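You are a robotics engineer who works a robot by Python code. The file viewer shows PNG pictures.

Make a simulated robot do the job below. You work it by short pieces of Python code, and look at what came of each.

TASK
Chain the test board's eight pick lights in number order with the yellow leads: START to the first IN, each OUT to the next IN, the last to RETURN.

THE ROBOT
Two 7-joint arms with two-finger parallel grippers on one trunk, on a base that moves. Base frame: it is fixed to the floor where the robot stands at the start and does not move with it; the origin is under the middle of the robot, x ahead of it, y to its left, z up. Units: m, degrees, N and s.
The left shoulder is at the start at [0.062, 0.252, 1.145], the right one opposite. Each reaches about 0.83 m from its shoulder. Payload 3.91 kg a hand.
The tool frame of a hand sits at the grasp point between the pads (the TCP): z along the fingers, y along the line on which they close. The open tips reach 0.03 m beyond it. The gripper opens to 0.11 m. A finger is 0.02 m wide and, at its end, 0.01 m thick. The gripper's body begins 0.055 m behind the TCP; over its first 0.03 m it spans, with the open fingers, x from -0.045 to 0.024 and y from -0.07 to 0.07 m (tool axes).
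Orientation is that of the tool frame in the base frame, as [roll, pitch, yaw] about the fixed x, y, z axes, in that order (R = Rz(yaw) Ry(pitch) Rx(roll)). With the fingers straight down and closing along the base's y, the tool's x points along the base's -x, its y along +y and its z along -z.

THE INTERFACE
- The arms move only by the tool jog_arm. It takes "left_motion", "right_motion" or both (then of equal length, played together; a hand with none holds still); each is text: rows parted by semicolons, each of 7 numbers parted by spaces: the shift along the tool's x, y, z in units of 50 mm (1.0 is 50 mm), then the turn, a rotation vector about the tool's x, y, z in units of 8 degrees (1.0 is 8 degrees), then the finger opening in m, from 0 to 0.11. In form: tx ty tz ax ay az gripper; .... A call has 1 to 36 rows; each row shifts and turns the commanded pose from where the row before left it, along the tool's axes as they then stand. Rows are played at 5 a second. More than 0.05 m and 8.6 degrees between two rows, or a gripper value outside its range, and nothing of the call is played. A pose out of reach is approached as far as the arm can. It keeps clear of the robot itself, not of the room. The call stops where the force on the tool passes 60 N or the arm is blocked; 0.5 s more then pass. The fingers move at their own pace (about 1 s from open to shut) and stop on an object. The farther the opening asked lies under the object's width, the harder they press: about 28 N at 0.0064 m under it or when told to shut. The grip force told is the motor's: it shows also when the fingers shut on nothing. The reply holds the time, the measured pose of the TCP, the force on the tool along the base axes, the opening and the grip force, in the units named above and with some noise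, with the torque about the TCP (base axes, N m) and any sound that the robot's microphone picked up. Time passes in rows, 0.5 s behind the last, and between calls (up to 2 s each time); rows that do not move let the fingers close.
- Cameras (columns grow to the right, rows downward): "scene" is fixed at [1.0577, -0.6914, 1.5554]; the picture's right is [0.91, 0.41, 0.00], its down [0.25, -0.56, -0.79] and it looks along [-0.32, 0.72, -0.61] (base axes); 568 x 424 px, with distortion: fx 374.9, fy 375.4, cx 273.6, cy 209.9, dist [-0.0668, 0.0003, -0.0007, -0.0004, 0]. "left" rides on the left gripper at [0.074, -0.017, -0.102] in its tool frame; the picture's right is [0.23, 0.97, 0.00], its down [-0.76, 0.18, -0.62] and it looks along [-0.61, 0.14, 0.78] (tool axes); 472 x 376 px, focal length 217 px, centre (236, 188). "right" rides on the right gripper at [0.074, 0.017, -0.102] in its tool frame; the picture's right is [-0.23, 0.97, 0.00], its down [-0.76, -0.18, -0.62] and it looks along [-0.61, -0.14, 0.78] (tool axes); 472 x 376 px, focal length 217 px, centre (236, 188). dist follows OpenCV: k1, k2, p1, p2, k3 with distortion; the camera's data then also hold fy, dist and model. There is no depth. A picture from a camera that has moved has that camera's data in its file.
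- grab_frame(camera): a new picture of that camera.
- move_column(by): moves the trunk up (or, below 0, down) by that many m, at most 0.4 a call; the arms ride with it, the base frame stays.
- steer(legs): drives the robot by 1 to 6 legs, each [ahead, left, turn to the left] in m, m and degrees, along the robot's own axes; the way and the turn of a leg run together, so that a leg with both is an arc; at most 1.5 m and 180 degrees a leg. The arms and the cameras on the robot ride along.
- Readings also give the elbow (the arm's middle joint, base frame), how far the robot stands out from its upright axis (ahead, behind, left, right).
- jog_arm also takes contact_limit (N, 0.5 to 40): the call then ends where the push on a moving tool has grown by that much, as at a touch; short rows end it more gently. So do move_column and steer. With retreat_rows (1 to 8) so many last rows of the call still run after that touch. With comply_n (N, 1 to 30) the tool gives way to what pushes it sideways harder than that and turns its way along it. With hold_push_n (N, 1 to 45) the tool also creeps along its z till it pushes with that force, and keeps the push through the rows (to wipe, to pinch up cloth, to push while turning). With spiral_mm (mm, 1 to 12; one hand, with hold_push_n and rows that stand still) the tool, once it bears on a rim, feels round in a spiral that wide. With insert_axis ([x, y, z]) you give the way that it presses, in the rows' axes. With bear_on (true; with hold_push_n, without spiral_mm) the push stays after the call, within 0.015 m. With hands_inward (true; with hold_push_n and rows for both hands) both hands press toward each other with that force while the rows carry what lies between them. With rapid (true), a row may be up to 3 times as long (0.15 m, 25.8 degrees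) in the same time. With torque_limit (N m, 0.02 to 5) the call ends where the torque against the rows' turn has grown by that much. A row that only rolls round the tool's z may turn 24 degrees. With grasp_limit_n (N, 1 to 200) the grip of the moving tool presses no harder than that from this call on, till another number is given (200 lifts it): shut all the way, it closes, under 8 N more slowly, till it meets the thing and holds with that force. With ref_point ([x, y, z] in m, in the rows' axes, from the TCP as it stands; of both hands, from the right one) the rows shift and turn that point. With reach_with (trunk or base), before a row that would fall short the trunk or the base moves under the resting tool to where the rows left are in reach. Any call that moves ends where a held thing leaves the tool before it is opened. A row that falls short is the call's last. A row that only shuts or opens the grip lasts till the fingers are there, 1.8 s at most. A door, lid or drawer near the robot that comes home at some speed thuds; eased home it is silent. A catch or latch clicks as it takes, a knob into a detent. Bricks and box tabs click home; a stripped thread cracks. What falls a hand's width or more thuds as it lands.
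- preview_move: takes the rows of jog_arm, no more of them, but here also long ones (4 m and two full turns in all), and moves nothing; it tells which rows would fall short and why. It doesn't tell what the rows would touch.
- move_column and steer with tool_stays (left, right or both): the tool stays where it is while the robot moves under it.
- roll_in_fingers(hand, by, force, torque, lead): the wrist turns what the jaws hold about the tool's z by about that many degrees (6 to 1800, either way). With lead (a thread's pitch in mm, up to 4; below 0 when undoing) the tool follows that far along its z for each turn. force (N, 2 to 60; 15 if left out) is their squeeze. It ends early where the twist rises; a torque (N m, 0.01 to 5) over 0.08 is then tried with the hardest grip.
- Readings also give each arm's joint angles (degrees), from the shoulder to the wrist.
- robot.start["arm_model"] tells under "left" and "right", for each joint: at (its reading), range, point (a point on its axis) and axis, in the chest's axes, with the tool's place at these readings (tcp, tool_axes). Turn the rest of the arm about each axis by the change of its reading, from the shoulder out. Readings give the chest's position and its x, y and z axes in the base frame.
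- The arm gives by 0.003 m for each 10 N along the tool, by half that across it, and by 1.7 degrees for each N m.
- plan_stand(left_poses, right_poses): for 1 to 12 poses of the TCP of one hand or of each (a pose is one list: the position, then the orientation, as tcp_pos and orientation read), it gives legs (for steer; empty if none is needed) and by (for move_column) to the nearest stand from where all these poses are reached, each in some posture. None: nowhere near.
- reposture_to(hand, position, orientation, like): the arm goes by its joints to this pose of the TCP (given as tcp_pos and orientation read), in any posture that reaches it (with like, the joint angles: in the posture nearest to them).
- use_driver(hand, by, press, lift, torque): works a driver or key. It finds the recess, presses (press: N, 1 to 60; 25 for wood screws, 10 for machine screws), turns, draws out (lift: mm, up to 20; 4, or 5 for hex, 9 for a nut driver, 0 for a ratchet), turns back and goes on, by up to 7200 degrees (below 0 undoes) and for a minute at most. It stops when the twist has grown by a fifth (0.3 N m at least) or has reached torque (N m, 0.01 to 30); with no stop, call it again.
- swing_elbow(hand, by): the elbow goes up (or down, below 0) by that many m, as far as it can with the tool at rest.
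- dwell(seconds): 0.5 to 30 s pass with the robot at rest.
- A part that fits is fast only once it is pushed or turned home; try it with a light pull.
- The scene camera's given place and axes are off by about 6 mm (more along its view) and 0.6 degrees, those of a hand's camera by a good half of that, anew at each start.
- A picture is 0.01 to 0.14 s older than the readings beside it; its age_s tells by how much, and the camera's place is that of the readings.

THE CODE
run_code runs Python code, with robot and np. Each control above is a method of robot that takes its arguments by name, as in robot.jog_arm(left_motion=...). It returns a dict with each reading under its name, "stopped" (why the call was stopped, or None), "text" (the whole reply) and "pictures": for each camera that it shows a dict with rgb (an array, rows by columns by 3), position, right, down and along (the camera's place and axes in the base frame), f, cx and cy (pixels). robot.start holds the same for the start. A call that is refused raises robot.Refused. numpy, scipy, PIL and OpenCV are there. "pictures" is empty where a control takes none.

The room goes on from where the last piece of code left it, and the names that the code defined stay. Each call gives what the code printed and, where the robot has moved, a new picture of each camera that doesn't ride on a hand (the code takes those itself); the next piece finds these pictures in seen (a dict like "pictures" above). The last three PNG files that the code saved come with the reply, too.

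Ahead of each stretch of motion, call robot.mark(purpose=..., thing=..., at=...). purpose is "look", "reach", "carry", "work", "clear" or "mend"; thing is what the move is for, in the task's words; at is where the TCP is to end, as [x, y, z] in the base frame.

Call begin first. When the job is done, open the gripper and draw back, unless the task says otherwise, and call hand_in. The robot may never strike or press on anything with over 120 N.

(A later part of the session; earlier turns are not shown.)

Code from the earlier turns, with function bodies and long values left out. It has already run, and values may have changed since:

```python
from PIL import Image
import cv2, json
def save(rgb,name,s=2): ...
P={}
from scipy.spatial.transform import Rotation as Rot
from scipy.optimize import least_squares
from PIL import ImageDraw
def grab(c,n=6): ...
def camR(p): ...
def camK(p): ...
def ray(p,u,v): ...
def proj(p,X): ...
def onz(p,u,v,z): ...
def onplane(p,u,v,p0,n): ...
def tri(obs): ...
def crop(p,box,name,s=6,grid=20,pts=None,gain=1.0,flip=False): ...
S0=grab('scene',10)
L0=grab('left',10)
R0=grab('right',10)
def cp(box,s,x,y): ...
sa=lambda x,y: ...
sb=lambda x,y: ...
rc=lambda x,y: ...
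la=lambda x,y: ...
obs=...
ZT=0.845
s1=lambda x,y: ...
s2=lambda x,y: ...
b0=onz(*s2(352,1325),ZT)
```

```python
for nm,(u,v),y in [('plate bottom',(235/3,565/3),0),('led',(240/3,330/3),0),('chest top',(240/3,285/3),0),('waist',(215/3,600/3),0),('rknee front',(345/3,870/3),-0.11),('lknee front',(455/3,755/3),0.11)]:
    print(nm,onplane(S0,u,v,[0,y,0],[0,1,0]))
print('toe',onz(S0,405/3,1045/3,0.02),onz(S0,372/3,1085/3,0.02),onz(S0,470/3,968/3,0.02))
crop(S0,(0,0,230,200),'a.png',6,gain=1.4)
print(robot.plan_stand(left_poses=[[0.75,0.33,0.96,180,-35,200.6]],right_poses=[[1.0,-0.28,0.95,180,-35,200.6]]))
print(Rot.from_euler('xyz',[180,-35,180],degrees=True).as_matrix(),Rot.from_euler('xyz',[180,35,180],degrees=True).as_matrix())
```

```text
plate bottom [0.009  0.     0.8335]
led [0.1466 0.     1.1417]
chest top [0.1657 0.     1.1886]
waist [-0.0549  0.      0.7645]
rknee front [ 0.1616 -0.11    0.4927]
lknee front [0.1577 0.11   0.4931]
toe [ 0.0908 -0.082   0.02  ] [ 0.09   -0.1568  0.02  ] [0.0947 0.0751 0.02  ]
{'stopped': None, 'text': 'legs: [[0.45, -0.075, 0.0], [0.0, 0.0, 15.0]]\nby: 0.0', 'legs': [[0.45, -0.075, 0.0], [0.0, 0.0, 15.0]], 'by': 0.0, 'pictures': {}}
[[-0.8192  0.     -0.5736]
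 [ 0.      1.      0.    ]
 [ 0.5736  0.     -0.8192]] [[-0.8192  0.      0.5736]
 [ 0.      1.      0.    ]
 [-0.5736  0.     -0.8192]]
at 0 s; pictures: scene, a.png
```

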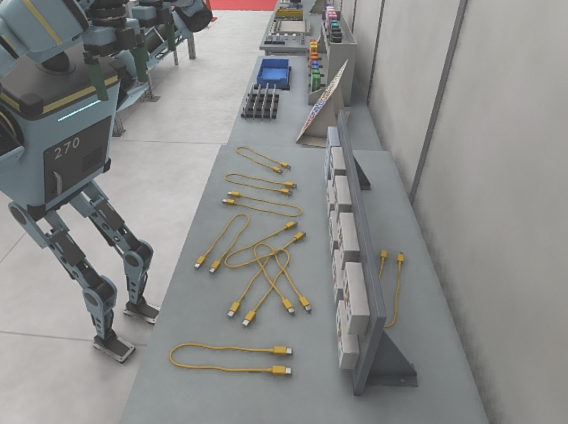

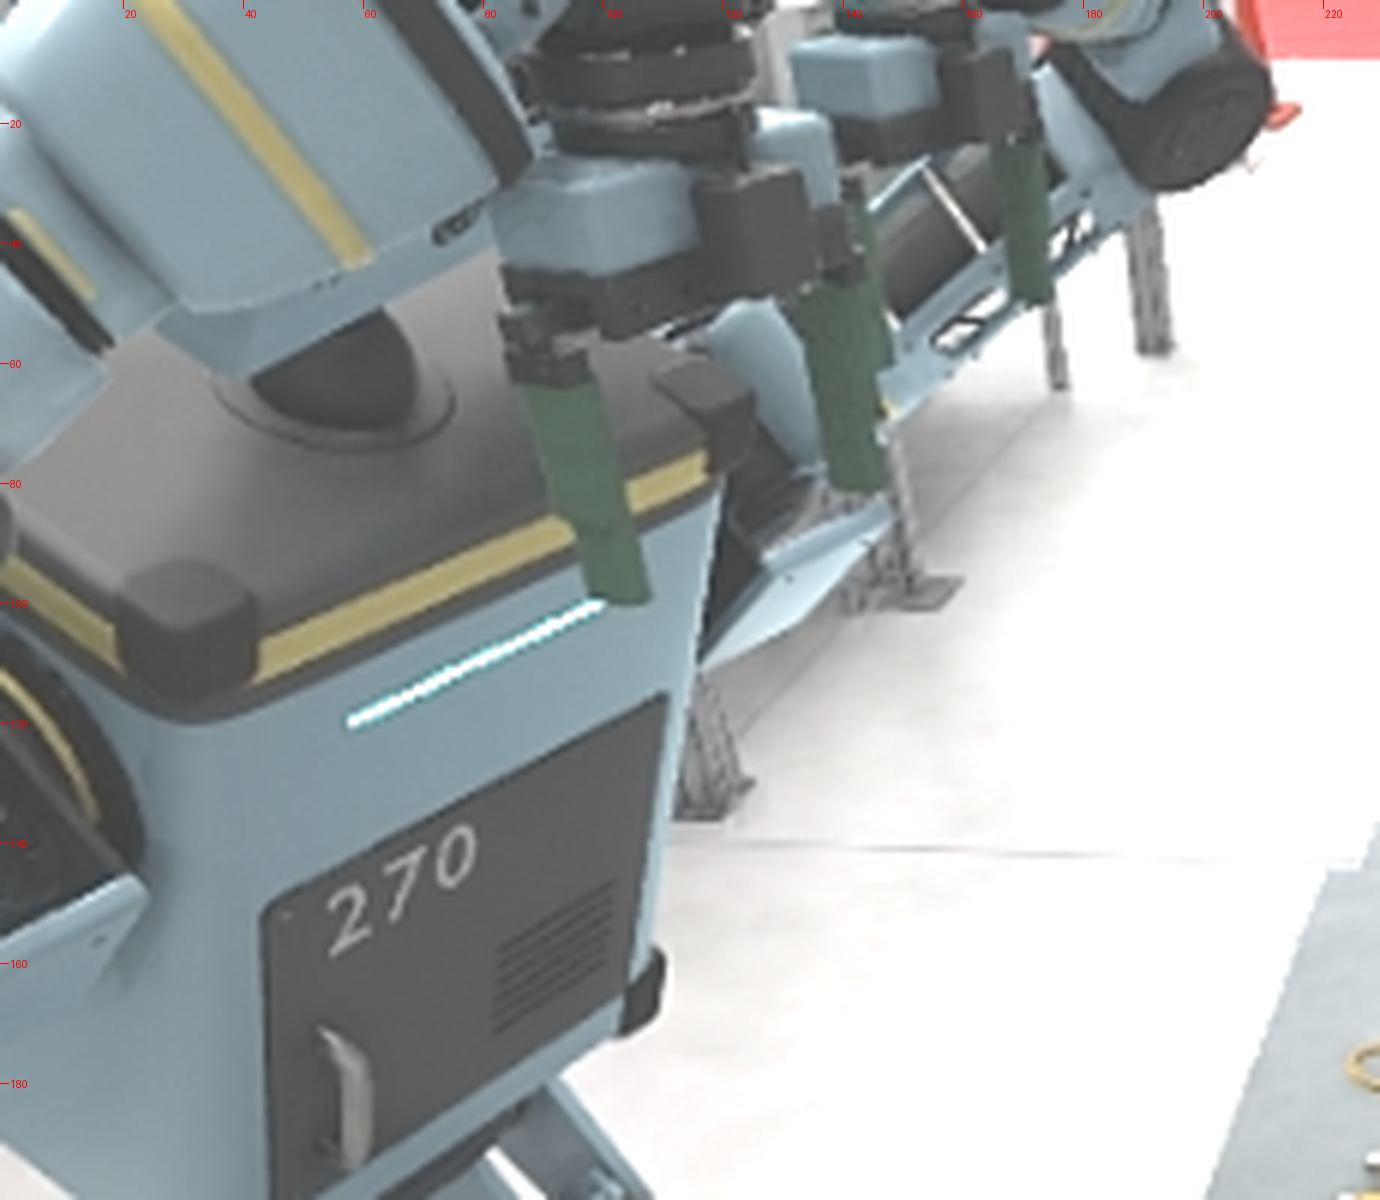

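```python
AM=robot.start['arm_model']
def rv(axis,ang): return Rot.from_rotvec(np.array(axis)/np.linalg.norm(axis)*ang).as_matrix()
def fk_chest(h,q):
    m=AM[h];R=np.eye(3);t=np.zeros(3);pts=[]
    for i in range(7):
        p=np.array(m['point'][i]);pts.append(R@p+t)
        Ri=rv(m['axis'][i],np.radians(q[i]-m['at'][i]))
        t=R@(p-Ri@p)+t;R=R@Ri
    return R@np.array(m['tcp'])+t,R@np.array(m['tool_axes']).T,pts
def chest_of(r): return np.array(r['chest position']),np.array(r['chest axes']).T
def fk(h,q,ch):
    p,R,pts=fk_chest(h,q);return ch[0]+ch[1]@p,ch[1]@R,[ch[0]+ch[1]@x for x in pts]
def ik(h,p,R,ch,q0,w=0.0005):
    rg=np.array(AM[h]['range']);q0=np.clip(q0,rg[:,0]+1,rg[:,1]-1)
    def f(q):
        pp,RR,_=fk(h,q,ch)
        return np.r_[(pp-p)*10,Rot.from_matrix(RR@R.T).as_rotvec()*2,w*(q-q0)*0.1]
    s=least_squares(f,q0,bounds=(rg[:,0],rg[:,1]),max_nfev=60)
    return s.x,np.linalg.norm(s.fun[:6])
PSI=np.radians(20.6)
def setframe(psi):
    global PSI,RB,U,V,Z
    PSI=psi;RB=rv([0,0,1],psi);U=RB[:,0];V=RB[:,1];Z=RB[:,2]
setframe(PSI)
def W(u,v,z): return RB@np.array([u,v,z],float)
def B(X): return np.asarray(X,float)@RB
def toolR(yaw,tilt,roll=0):
    # yaw (bench frame) of plug direction, tilt of the fingers toward it, roll about the plug direction
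    return RB@rv([0,0,1],np.radians(yaw))@rv([1,0,0],np.radians(roll))@rv([0,1,0],-np.radians(tilt))@np.diag([-1.,1,-1])
def eul(R): return Rot.from_matrix(R).as_euler('xyz',degrees=True)
def Rof(e): return Rot.from_euler('xyz',e,degrees=True).as_matrix()
def chest_at(u,v,yaw=0):
    R=RB@rv([0,0,1],np.radians(yaw));c0=chest_of(robot.start)
    return W(u,v,0)+R@c0[0],R@c0[1]
for h in ['left','right']:
    print(fk(h,robot.start[h+'_joint angles'],chest_of(robot.start)))
print(B(toolR(0,35)[:,2]))
for ub in [0.15,0.22,0.3]:
  ch=chest_at(ub,-0.25)
  print('stand',ub)
  for h,tg in [('left',[(0.7,0.15,.875,-37),(.82,0.06,.96,0),(.82,-.08,1.05,0),(.82,-.3,.93,0),(.56,-.04,.875,-190),(.56,-.04,.875,170)]),('right',[(.82,-.25,1.05,0),(.82,-.63,.93,0),(.73,-.6,.875,0),(.52,-.34,.875,-108),(.62,-.48,.875,-110),(.75,-.2,.875,38)])]:
    for u,v,z,yw in tg:
        q,e=ik(h,W(u,v,z),toolR(yw,35),ch,np.array(robot.start[h+'_joint angles'],float))
        print(h,(u,v,z,yw),q.round(0),round(e,3),B(fk(h,q,ch)[2][3]).round(2))
```

```text
(array([0.3192, 0.18  , 1.2885]), array([[-1.    , -0.0014,  0.0007],
       [-0.0014,  1.    , -0.0009],
       [-0.0007, -0.0009, -1.    ]]), [array([0.0618, 0.1825, 1.146 ]), array([0.0618, 0.2525, 1.146 ]), array([0.1205, 0.3167, 1.1951]), array([0.2664, 0.4443, 1.3278]), array([0.2965, 0.3677, 1.3893]), array([0.3191, 0.1801, 1.4785]), array([0.3191, 0.18  , 1.4234])])
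(array([ 0.4586, -0.1132,  1.3036]), array([[-1.    ,  0.0008,  0.0001],
       [ 0.0008,  1.    , -0.0016],
       [-0.0001, -0.0016, -1.    ]]), [array([ 0.0618, -0.1815,  1.146 ]), array([ 0.0618, -0.2515,  1.146 ]), array([ 0.1347, -0.2871,  1.2043]), array([ 0.3116, -0.3423,  1.3485]), array([ 0.3718, -0.2809,  1.4049]), array([ 0.4587, -0.1129,  1.4936]), array([ 0.4585, -0.113 ,  1.4386])])
[ 0.5736  0.     -0.8192]
stand 0.15
left (0.7, 0.15, 0.875, -37) [102.  73. -93.  97.  95. -41. -18.] 0.0 [0.33 0.31 1.12]
left (0.82, 0.06, 0.96, 0) [ 119.   48. -100.   88.   67.  -57.   49.] 0.0 [0.46 0.23 1.16]
left (0.82, -0.08, 1.05, 0) [ 130.   31. -101.   86.   72.  -68.   60.] 0.0 [0.5  0.15 1.21]
left (0.82, -0.3, 0.93, 0) [ 118.   -4. -107.   59.   66.  -63.   74.] 0.0 [ 0.54 -0.05  1.15]
left (0.56, -0.04, 0.875, -190) [ 132.   21. -147.   79.  150.  -82.  172.] 1.059 [0.52 0.11 1.21]
left (0.56, -0.04, 0.875, 170) [ 132.   21. -147.   79.  150.  -82.  172.] 1.059 [0.52 0.11 1.21]
right (0.82, -0.25, 1.05, 0) [ 132.    5. -105.   69. -103.   68. -111.] 0.0 [ 0.54 -0.5   1.23]
right (0.82, -0.63, 0.93, 0) [ 120.   53. -106.   83. -108.   48. -140.] 0.0 [ 0.43 -0.75  1.15]
right (0.73, -0.6, 0.875, 0) [ 114.   62. -107.  105. -128.   50. -120.] 0.0 [ 0.39 -0.78  1.13]
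right (0.52, -0.34, 0.875, -108) [ 119.    8. -113.  102.  -79.  100.   21.] 0.0 [ 0.55 -0.52  1.15]
right (0.62, -0.48, 0.875, -110) [ 118.   27. -113.   95.  -91.  103.   -2.] 0.0 [ 0.52 -0.63  1.15]
right (0.75, -0.2, 0.875, 38) [ 112.   11. -105.   82. -117.   47. -133.] 0.0 [ 0.54 -0.54  1.12]
stand 0.22
left (0.7, 0.15, 0.875, -37) [ 114.   84. -109.  112.   90.  -37.  -13.] 0.0 [0.35 0.33 1.13]
left (0.82, 0.06, 0.96, 0) [109.  58. -87. 106.  58. -66.  54.] 0.0 [0.48 0.27 1.12]
left (0.82, -0.08, 1.05, 0) [131.  38. -99. 104.  69. -74.  70.] 0.0 [0.55 0.19 1.21]
left (0.82, -0.3, 0.93, 0) [ 119.    2. -105.   80.   60.  -71.   88.] 0.0 [ 0.62 -0.02  1.16]
left (0.56, -0.04, 0.875, -190) [ 134.   28. -147.   94.  149.  -74.  172.] 1.282 [0.58 0.14 1.21]
left (0.56, -0.04, 0.875, 170) [ 134.   28. -147.   94.  149.  -74.  172.] 1.282 [0.58 0.14 1.21]
right (0.82, -0.25, 1.05, 0) [ 133.   11. -102.   88. -108.   75.  -99.] 0.0 [ 0.6  -0.54  1.24]
right (0.82, -0.63, 0.93, 0) [ 121.   64. -107.  101. -117.   52. -131.] 0.0 [ 0.45 -0.79  1.15]
right (0.73, -0.6, 0.875, 0) [ 114.   71. -110.  120. -135.   53. -113.] 0.0 [ 0.42 -0.81  1.13]
right (0.52, -0.34, 0.875, -108) [ 122.    5. -116.  115.  -75.   93.   33.] 0.0 [ 0.62 -0.51  1.17]
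right (0.62, -0.48, 0.875, -110) [ 120.   31. -115.  111.  -90.  102.   10.] 0.0 [ 0.58 -0.65  1.15]
right (0.75, -0.2, 0.875, 38) [ 114.   14. -108.   99. -127.   52. -117.] 0.0 [ 0.61 -0.56  1.13]
stand 0.3
left (0.7, 0.15, 0.875, -37) [ 120.   97. -117.  125.   83.  -38.  -11.] 0.0 [0.35 0.34 1.13]
left (0.82, 0.06, 0.96, 0) [ 119.   67. -100.  124.   56.  -66.   65.] 0.0 [0.52 0.3  1.15]
left (0.82, -0.08, 1.05, 0) [131.  44. -96. 122.  67. -81.  80.] 0.0 [0.61 0.21 1.21]
left (0.82, -0.3, 0.93, 0) [ 120.    4. -105.   98.   57.  -80.  101.] 0.0 [ 0.7  -0.    1.16]
left (0.56, -0.04, 0.875, -190) [ 133.   34. -147.  108.  148.  -67.  172.] 1.535 [0.64 0.18 1.2 ]
left (0.56, -0.04, 0.875, 170) [ 133.   34. -147.  108.  148.  -67.  172.] 1.535 [0.64 0.18 1.2 ]
right (0.82, -0.25, 1.05, 0) [ 134.   14.  -98.  106. -110.   83.  -86.] 0.0 [ 0.68 -0.55  1.24]
right (0.82, -0.63, 0.93, 0) [ 123.   75. -109.  119. -123.   55. -124.] 0.0 [ 0.47 -0.82  1.15]
right (0.73, -0.6, 0.875, 0) [ 116.   81. -116.  135. -144.   57. -108.] 0.0 [ 0.44 -0.83  1.13]
right (0.52, -0.34, 0.875, -108) [ 125.   -2. -119.  125.  -72.   84.   46.] 0.0 [ 0.69 -0.47  1.18]
right (0.62, -0.48, 0.875, -110) [ 119.   33. -117.  127.  -89.  101.   24.] 0.0 [ 0.65 -0.66  1.15]
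right (0.75, -0.2, 0.875, 38) [ 109.   16. -104.  114. -137.   64. -107.] 0.0 [ 0.69 -0.57  1.1 ]
at 0 s; pictures: none, as the robot has not moved
```

```python
d=W(0.22,-0.24,0)-np.array([0.0003,-0.002,0]);th=PSI
leg=rv([0,0,1],-th/2)@d/(np.sin(th/2)/(th/2))
tgt=np.array([d[0],d[1],0])+RB@np.array(robot.start['left_tcp_pos'])
robot.mark(purpose='reach',thing='yellow leads at the test board',at=[round(float(x),3) for x in tgt])
r=robot.steer(legs=[[round(float(leg[0]),3),round(float(leg[1]),3),20.6]])
print(r['text'])
print(B([*r['robot x, y, heading'][:2],0]))
L1=grab('left',8);R1=grab('right',8)
crop(L1,(0,0,472,260),'a.png',3,flip=True,grid=0);crop(R1,(0,0,472,260),'b.png',3,flip=True,grid=0)
```

```text
t: 2.7
left_tcp_pos: [0.5213, 0.143, 1.2881]
left_orientation: [-179.9, 0.0, -159.0]
left_contact_force: [0.0, 0.1, 0.2]
left_wrist_torque: [0.0, 0.04, 0.0]
left_finger_gap: 0.11
left_grip_force: 0.1
left_joint angles: [155.9, 40.0, -74.3, 107.8, 136.1, -115.2, 83.2]
left_elbow: [0.3773, 0.3755, 1.3258]
right_tcp_pos: [0.7557, -0.0818, 1.3033]
right_orientation: [180.0, 0.0, -159.2]
right_contact_force: [-0.1, 0.5, 0.2]
right_wrist_torque: [0.01, 0.05, -0.03]
right_finger_gap: 0.11
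right_grip_force: 0.0
right_joint angles: [154.6, 20.9, -85.7, 74.7, -57.4, 115.2, -117.3]
right_elbow: [0.6988, -0.3471, 1.35]
trunk travel left (down, up): [-0.408, 0.106]
robot x, y, heading: [0.2848, -0.1379, 20.6]
stands out: [0.509, 0.287, 0.515, 0.413]
chest position: [0.3276, -0.1228, 1.1543]
chest axes: [[0.84, 0.3197, -0.4384], [-0.3556, 0.9346, 0.0003], [0.4098, 0.1556, 0.8988]]
[ 0.2181 -0.2293  0.    ]
at 3 s; pictures: scene, a.png, b.png
```

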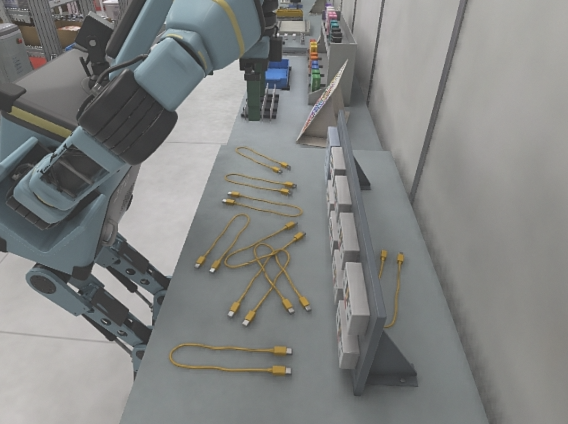

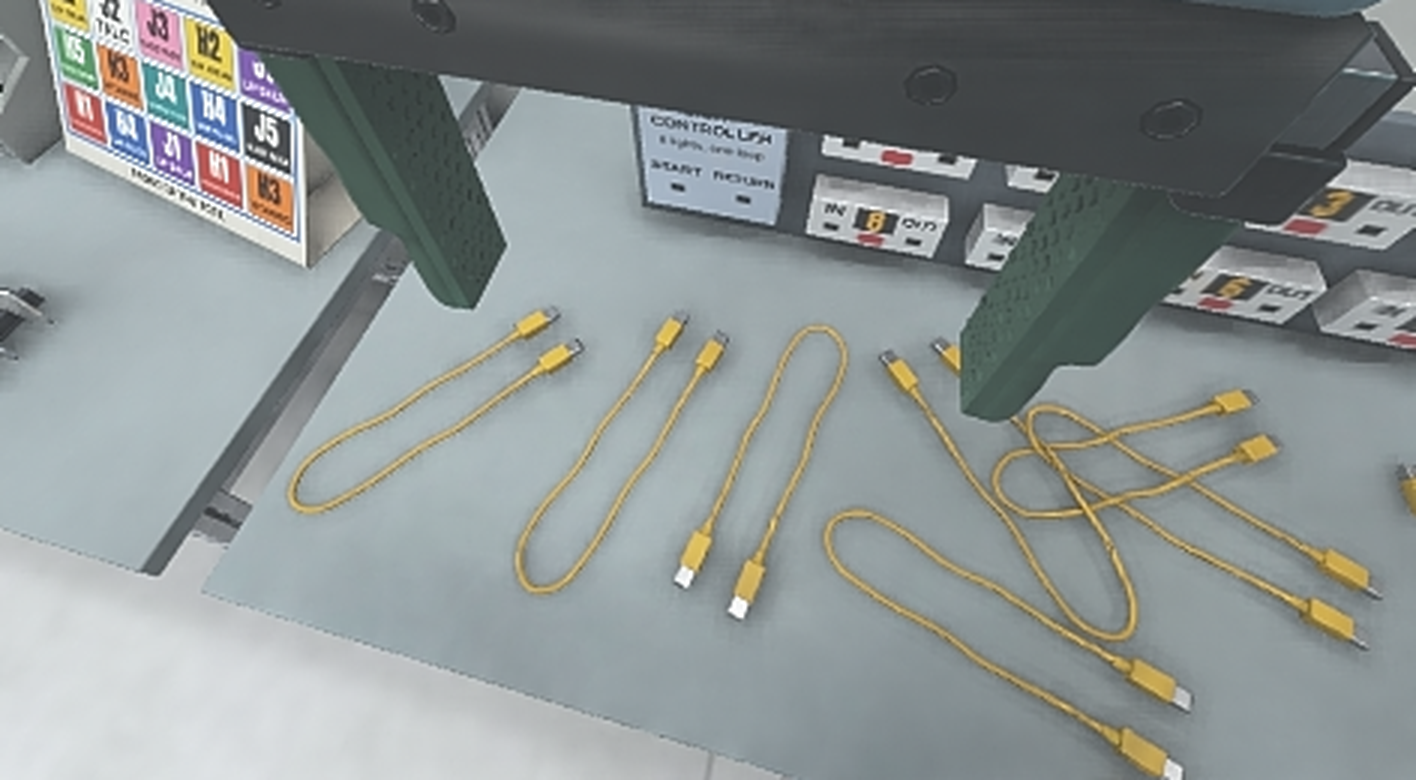

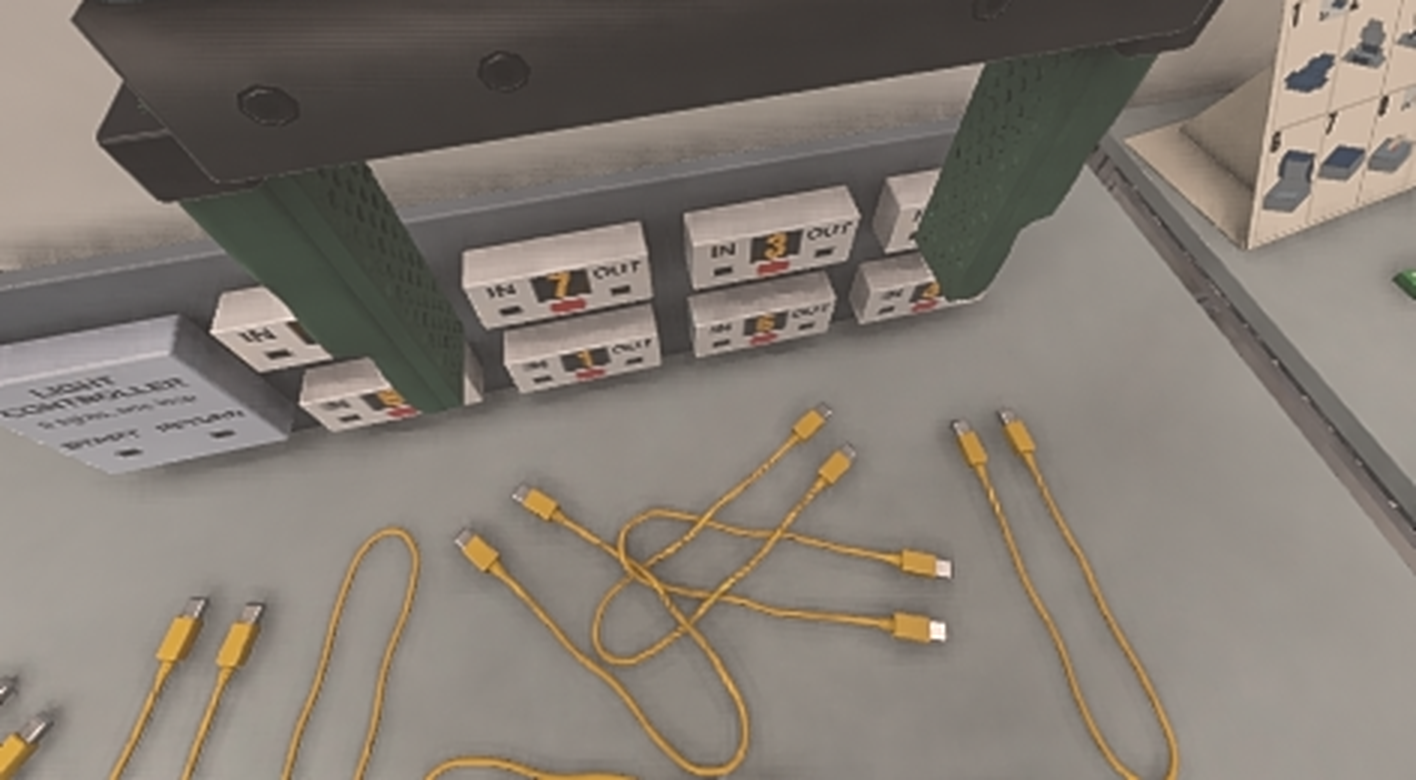

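```python
crop(R1,(140,130,300,220),'a.png',9,grid=10);crop(R1,(290,100,460,180),'b.png',9,grid=10);crop(L1,(0,135,270,230),'c.png',6,grid=10)
```

```text
at 3 s; pictures: a.png, b.png, c.png
```

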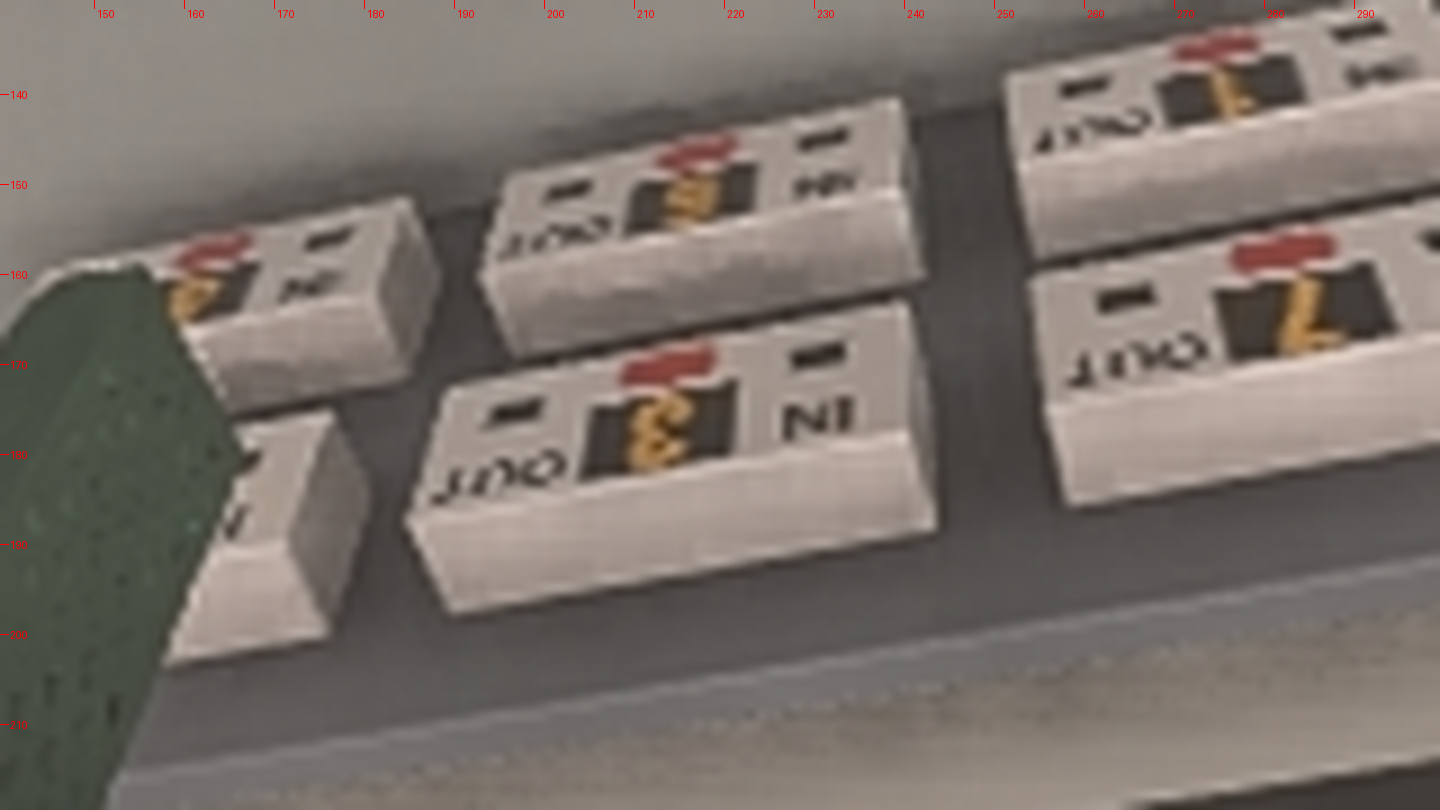

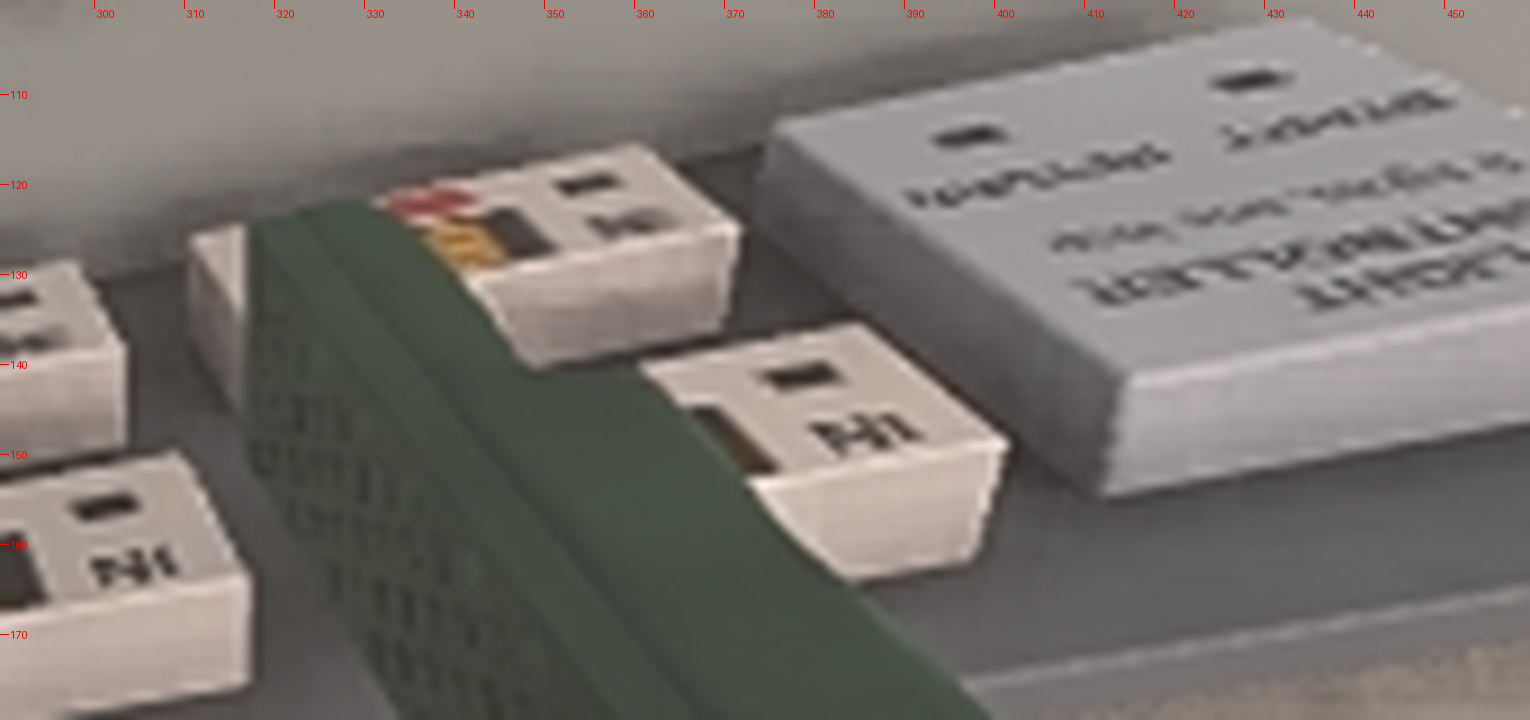

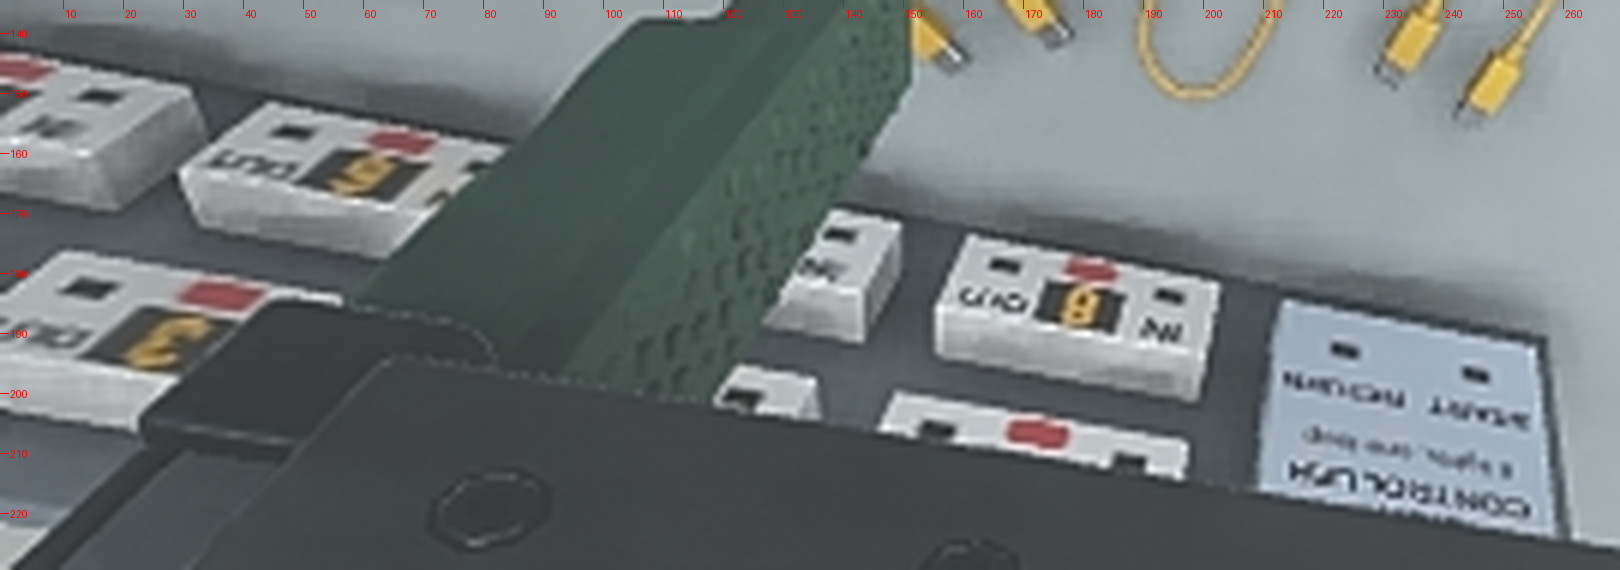

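```python
ra=lambda x,y:(R1,)+cp((140,130),9,x,y)
rb=lambda x,y:(R1,)+cp((290,100),9,x,y)
lc=lambda x,y:(L1,)+cp((0,135),6,x,y)
sobs={'START':[rb(1250,81),lc(1476,374),rc(1206,787)],'RETURN':[rb(969,137),lc(1345,350),rc(1066,844)],
'L1in':[rb(587,184),lc(1170,296)],'U1in':[rb(800,376),lc(1129,461)],'L2in':[rb(10,300),lc(840,235),rc(629,1004)],'L2out':[ra(1084,87),rc(514,1054)],'U2in':[rb(105,505),lc(740,397)],
'L3out':[ra(569,190),lc(291,133)],'U3out':[ra(515,411),lc(87,288)],'L4in':[ra(329,238),lc(98,97)]}
for k,o in sobs.items():
    X,e=tri(o);print(k,B(X),e)
for k,o in {'L1out':lc(1005,265),'U1out':lc(938,431),'U2out':ra(1126,298),'L3in':ra(823,139),'U3in':ra(818,355)}.items():
    print(k,B(onplane(*o,W(0.85,0,0),U)))
def ymask(p):
    a=p['rgb'];return (a[...,0]+a[...,1])/2-a[...,2]
def plugs(p,z,thr=None,box=None):
    # yellow plug bodies via top-down rectified picture
    pass
def topview(p,z,u0,u1,v0,v1,res=0.001):
    us=np.arange(u1,u0,-res);vs=np.arange(v1,v0,-res)
    vv,uu=np.meshgrid(vs,us)
    X=np.stack([uu,vv,np.full_like(uu,z)],-1).reshape(-1,3)@RB.T
    q=proj(p,X);front=((X-p['position'])@p['along'])>0.01
    q[~front]=-1
    q=q.reshape(*uu.shape,2).astype(np.float32)
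    return cv2.remap(np.asarray(p['rgb'],np.float32),q[...,0],q[...,1],cv2.INTER_CUBIC)
def showtop(p,name,z=0.853,box=(0.42,0.92,-0.75,0.3),res=0.0007,step=0.05,pts=None):
    u0,u1,v0,v1=box
    im=Image.fromarray(np.clip(topview(p,z,*box,res),0,255).astype(np.uint8));d=ImageDraw.Draw(im)
    for u in np.arange(np.ceil(u0/step)*step,u1,step):
        y=(u1-u)/res;d.text((2,y-5),'%.2f'%u,fill=(255,0,0))
        for v in np.arange(np.ceil(v0/step)*step,v1,step):
            x=(v1-v)/res;d.line([(x-2,y),(x+2,y)],fill=(255,0,0));d.line([(x,y-2),(x,y+2)],fill=(255,0,0))
    for v in np.arange(np.ceil(v0/step)*step,v1,step): d.text(((v1-v)/res-12,2),'%.2f'%v,fill=(255,0,0))
    if pts is not None:
        for u,v in pts:
            x=(v1-v)/res;y=(u1-u)/res;d.line([(x-4,y),(x+4,y)],fill=(0,0,255));d.line([(x,y-4),(x,y+4)],fill=(0,0,255))
    im.save(name)
showtop(R1,'a.png');showtop(L1,'b.png');showtop(S0,'c.png',box=(0.42,1.15,-0.75,0.3))
```

```text
START [0.8609 0.0578 0.9107] [0.0019, 0.0028, 0.001]
RETURN [ 0.8607 -0.0071  0.9104] [0.0018, 0.0024, 0.0006]
L1in [ 0.86   -0.0931  0.8942] [0.0019, 0.0019]
U1in [ 0.8606 -0.0933  1.0054] [0.0018, 0.0018]
L2in [ 0.8586 -0.2446  0.8957] [0.0012, 0.0015, 0.0007]
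L2out [ 0.86   -0.3213  0.8954] [0.0, 0.0]
U2in [ 0.8583 -0.2452  1.0077] [0.0014, 0.0014]
L3out [ 0.8563 -0.4728  0.8981] [0.001, 0.001]
U3out [ 0.8571 -0.4732  1.0082] [0.0009, 0.0009]
L4in [ 0.8556 -0.5467  0.8987] [0.0008, 0.0008]
L1out [ 0.85   -0.1691  0.9038]
U1out [ 0.85   -0.1679  1.0144]
U2out [ 0.85   -0.3213  1.0228]
L3in [ 0.85   -0.3943  0.9139]
U3in [ 0.85   -0.3936  1.0218]
at 3 s; pictures: a.png, b.png, c.png
```

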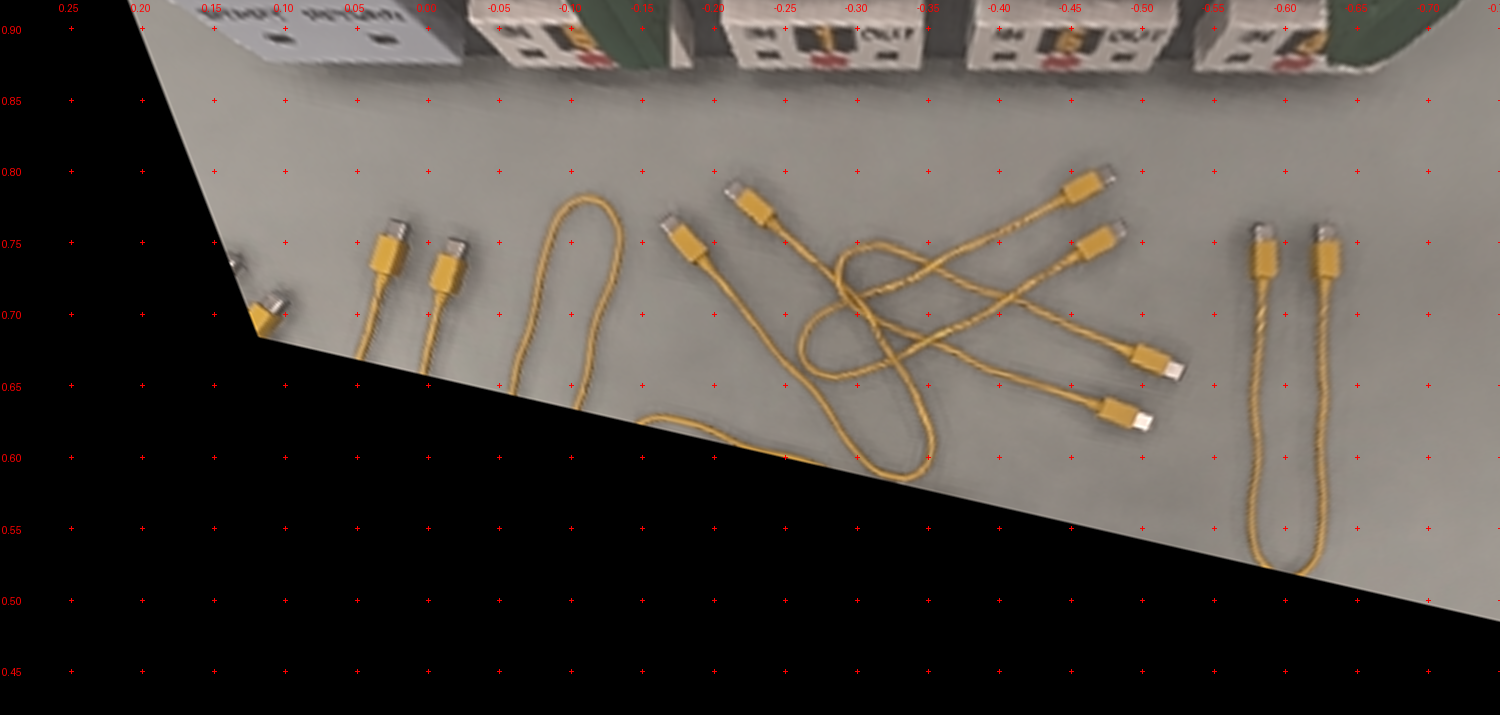

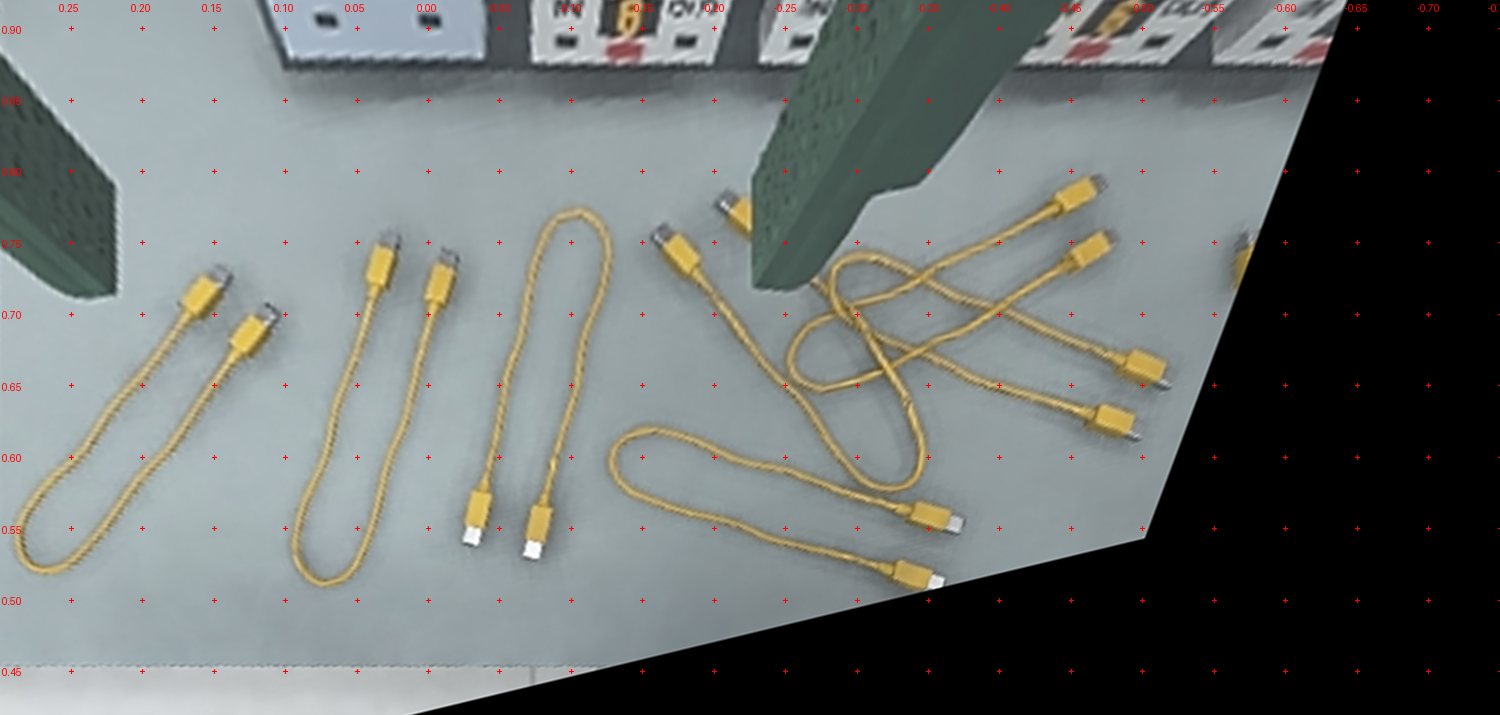

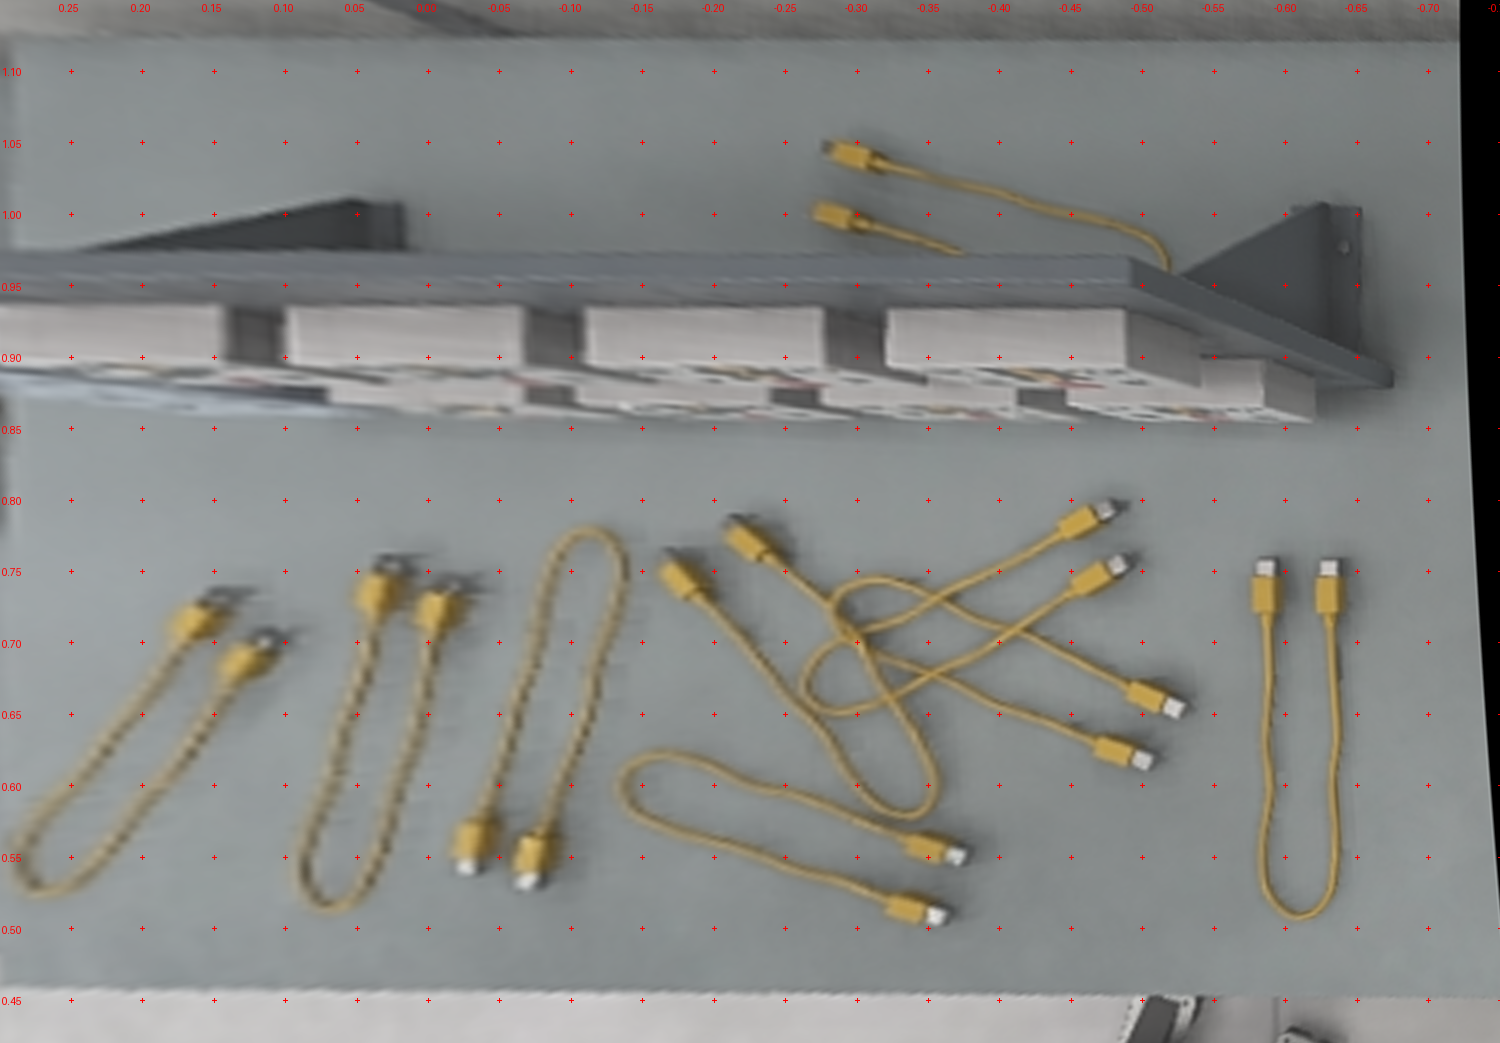

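```python
from scipy.spatial.transform import Slerp
from scipy.ndimage import gaussian_filter1d
LAST={}
def state(n=5):
    rs=[robot.grab_frame(camera='left') for i in range(n)]
    o={'r':rs[-1]}
    for h in ['left','right']:
        o[h]=(np.mean([r[h+'_tcp_pos'] for r in rs],0),Rot.from_euler('xyz',[r[h+'_orientation'] for r in rs],degrees=True).mean().as_matrix())
        o[h+'F']=np.mean([r[h+'_contact_force'] for r in rs],0)
    return o
GR={'left':0.11,'right':0.11}
def dense(p0,R0,g0,wps,vmax,wmax,smooth):
    P=[p0];Rs=[R0];G=[g0];T=[0]
    for w in wps:
        p,R,g=w[:3];vm=w[3] if len(w)>3 else vmax
        c=max(np.linalg.norm(p-P[-1])/vm,np.degrees(Rot.from_matrix(Rs[-1].T@R).magnitude())/wmax,1e-3)
        P.append(np.array(p,float));Rs.append(R);G.append(g);T.append(T[-1]+c)
    dt=0.02;pad=2.2*smooth
    t=np.arange(-pad,T[-1]+pad+dt,dt);tc=np.clip(t,0,T[-1])
    PP=np.stack([np.interp(tc,T,np.array(P)[:,i]) for i in range(3)],1);GG=np.interp(tc,T,G)
    Q=Slerp(T,Rot.from_matrix(np.array(Rs)))(tc).as_quat()
    for i in range(1,len(Q)):
        if Q[i]@Q[i-1]<0:Q[i]=-Q[i]
    if smooth>0:
        f=lambda A:gaussian_filter1d(A,smooth/dt,axis=0,mode='nearest',truncate=2.2)
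        PP=f(PP);Q=f(Q);GG=f(GG)
    return t-t[0],PP,Q,GG
def plan(h,wps,st,vmax=0.04,wmax=7.5,smooth=0.7,n=None):
    p0,R0=st[h]
    t,PP,Q,GG=dense(p0,R0,GR[h],wps,vmax,wmax,smooth)
    if n is None:n=max(1,int(np.ceil(t[-1])))
    idx=np.round(np.linspace(0,len(t)-1,n+1)).astype(int)[1:]
    out=[(PP[i],Rot.from_quat(Q[i]).as_matrix(),GG[i]) for i in idx]
    out[-1]=(np.array(wps[-1][0],float),wps[-1][1],wps[-1][2])
    return out
def torows(p,R,poses):
    rows=[]
    for pp,RR,g in poses:
        t=R.T@(pp-p)/0.05;a=np.degrees(Rot.from_matrix(R.T@RR).as_rotvec())/8
        rows.append(' '.join('%.4f'%x for x in [*t,*a,min(0.11,max(0,g))]));p,R=pp,RR
    return rows
def ypr(R):
    M=RB.T@R;y=M[:,1];z=M[:,2]
    yaw=np.arctan2(-y[0],y[1]);roll=np.arcsin(y[2]);d=np.array([np.cos(yaw),np.sin(yaw),0])
    return np.round([np.degrees(yaw),np.degrees(np.arcsin(np.clip(z@d,-1,1))),np.degrees(roll)],1)
def rep(r,hs):
    print('t',r['t'],'stopped',r['stopped'])
    for h in hs:
        print(' ',h,B(r[h+'_tcp_pos']),ypr(Rof(r[h+'_orientation'])),'F',B(r[h+'_contact_force']).round(1),'T',B(r[h+'_wrist_torque']).round(2),'gap',r[h+'_finger_gap'],r[h+'_grip_force'],'q',np.round(r[h+'_joint angles']).astype(int).tolist(),'elb',B(r[h+'_elbow']).round(2))
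    ex=[l for l in r['text'].split('\n') if not l.startswith(('t:','left_','right_','trunk travel','robot x','stands out','chest'))]
    if ex:print('  >>',ex)
def go(left=None,right=None,preview=False,vmax=0.04,wmax=7.5,smooth=0.7,st=None,**kw):
    st=st or state()
    W_={h:w for h,w in [('left',left),('right',right)] if w}
    n=max(len(plan(h,w,st,vmax,wmax,smooth)) for h,w in W_.items())
    rows={h:torows(*st[h],plan(h,w,st,vmax,wmax,smooth,n)) for h,w in W_.items()}
    if preview:
        print(n,'rows',robot.preview_move(**{h+'_motion':'; '.join(x[:36]) for h,x in rows.items()})['text']);return
    for i in range(0,n,36):
        r=robot.jog_arm(**{h+'_motion':'; '.join(x[i:i+36]) for h,x in rows.items()},**kw)
        if r['stopped']:break
    for h,w in W_.items():GR[h]=w[-1][2]
    LAST['r']=r;rep(r,W_.keys());return r
def mark(purpose,thing,p): robot.mark(purpose=purpose,thing=thing,at=[round(float(x),3) for x in p])
TILT=45
def grasp_pose(u,v,yaw,tilt=None,back=0.004,zt=None,clear=0.001):
    # lowest corner of the finger tips 'back' behind the plug body's middle, 'clear' over the bench
    tilt=TILT if tilt is None else tilt; zt=ZT if zt is None else zt
    R=toolR(yaw,tilt);d=RB@np.array([np.cos(np.radians(yaw)),np.sin(np.radians(yaw)),0])
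    c=W(u,v,zt+clear)-back*d
    return c-R@np.array([0.01,0,0.03]),R
pg,Rg=grasp_pose(0.736,0.033,-12)
pre=pg-Rg[:,2]*0.07+Z*0.03
print(B(pg),B(pre))
go(left=[(pre,Rg,0.034)],preview=True)
```

```text
[0.7183 0.0368 0.8743] [0.6698 0.0471 0.9538]
Traceback (most recent call last):
  File "code11", line 76, in <module>
    go(left=[(pre,Rg,0.034)],preview=True)
    ~~^^^^^^^^^^^^^^^^^^^^^^^^^^^^^^^^^^^^
  File "code11", line 54, in go
    st=st or state()
             ~~~~~^^
  File "code11", line 9, in state
    o[h]=(np.mean([r[h+'_tcp_pos'] for r in rs],0),Rot.from_euler('xyz',[r[h+'_orientation'] for r in rs],degrees=True).mean().as_matrix())
                   ~^^^^^^^^^^^^^^
KeyError: 'left_tcp_pos'
at 3 s; pictures: none, as the robot has not moved
```

```python
x=robot.grab_frame(camera='left');print({k:v for k,v in x.items() if k!='pictures'})
for h in ['left','right']:
    ps=[robot.grab_frame(camera=h)['pictures'][h] for i in range(6)]
    for p in ps: print(p['position'],p['right'],p['along'])
    Rt=Rof(r[h+'_orientation']);pt=np.array(r[h+'_tcp_pos'])
    print(h,Rt.T@(ps[0]['position']-pt),'\n',(Rt.T@camR(ps[0])).T)
    Rt=Rof(robot.start[h+'_orientation']);pt=np.array(robot.start[h+'_tcp_pos']);p=P[h]
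    print(h,Rt.T@(p['position']-pt),'\n',(Rt.T@camR(p)).T)
```

```text
{'stopped': None, 'text': 'taken', 'taken': ''}
[0.456  0.1006 1.3887] [-0.5612  0.8276 -0.001 ] [ 0.5156  0.3487 -0.7826]
[0.456  0.1006 1.3887] [-0.5612  0.8276 -0.001 ] [ 0.5156  0.3487 -0.7826]
[0.456  0.1006 1.3887] [-0.5612  0.8276 -0.001 ] [ 0.5156  0.3487 -0.7826]
[0.456  0.1006 1.3887] [-0.5612  0.8276 -0.001 ] [ 0.5156  0.3487 -0.7826]
[0.456  0.1006 1.3887] [-0.5612  0.8276 -0.001 ] [ 0.5156  0.3487 -0.7826]
[0.456  0.1006 1.3887] [-0.5612  0.8276 -0.001 ] [ 0.5156  0.3487 -0.7826]
left [ 0.0762 -0.0164 -0.1006] 
 [[ 0.2273  0.9738 -0.0007]
 [-0.762   0.1774 -0.6228]
 [-0.6064  0.1421  0.7824]]
left [ 0.074  -0.0146 -0.1003] 
 [[ 0.2241  0.9746 -0.0019]
 [-0.7625  0.1742 -0.6231]
 [-0.6069  0.1411  0.7822]]
[ 0.6814 -0.0918  1.4036] [-0.1339  0.991   0.0005] [ 0.6181  0.0839 -0.7816]
[ 0.6814 -0.0918  1.4036] [-0.1339  0.991   0.0005] [ 0.6181  0.0839 -0.7816]
[ 0.6814 -0.0918  1.4036] [-0.1339  0.991   0.0005] [ 0.6181  0.0839 -0.7816]
[ 0.6814 -0.0918  1.4036] [-0.1339  0.991   0.0005] [ 0.6181  0.0839 -0.7816]
[ 0.6814 -0.0918  1.4036] [-0.1339  0.991   0.0005] [ 0.6181  0.0839 -0.7816]
[ 0.6814 -0.0918  1.4036] [-0.1339  0.991   0.0005] [ 0.6181  0.0839 -0.7816]
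right [ 0.073   0.017  -0.1003] 
 [[-0.2268  0.9739 -0.0005]
 [-0.7612 -0.1776 -0.6237]
 [-0.6076 -0.141   0.7816]]
right [ 0.0747  0.0173 -0.1008] 
 [[-0.2268  0.9739  0.0005]
 [-0.762  -0.1772 -0.6228]
 [-0.6065 -0.1417  0.7823]]
at 3 s; pictures: none, as the robot has not moved
```

```python
MS={'left':[],'right':[]}
def addmount(r,pics=None):
    for h in ['left','right']:
        p=(pics or {}).get(h) or robot.grab_frame(camera=h)['pictures'][h]
        Rt=Rof(r[h+'_orientation']);pt=np.array(r[h+'_tcp_pos'])
        MS[h].append((Rt.T@(p['position']-pt),Rt.T@camR(p)))
addmount(robot.start,P);addmount(r)
MOUNT={}
def fitmount():
    for h in MS: MOUNT[h]=(np.mean([m[0] for m in MS[h]],0),Rot.from_matrix(np.array([m[1] for m in MS[h]])).mean().as_matrix())
fitmount()
def toolof(p,h):
    t,Rm=MOUNT[h];Rt=camR(p)@Rm.T;return p['position']-Rt@t,Rt
def state():
    return {h:toolof(robot.grab_frame(camera=h)['pictures'][h],h) for h in ['left','right']}
st=state()
for h in st:print(B(st[h][0]),ypr(st[h][1]))
go(left=[(pre,Rg,0.034)],preview=True)
```

```text
[ 0.5372 -0.0504  1.2882] [ 0.5 -0.  -0.1]
[ 0.6795 -0.3425  1.3031] [0.2 0.  0. ]
13 rows every row is in reach
at 3 s; pictures: scene
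```

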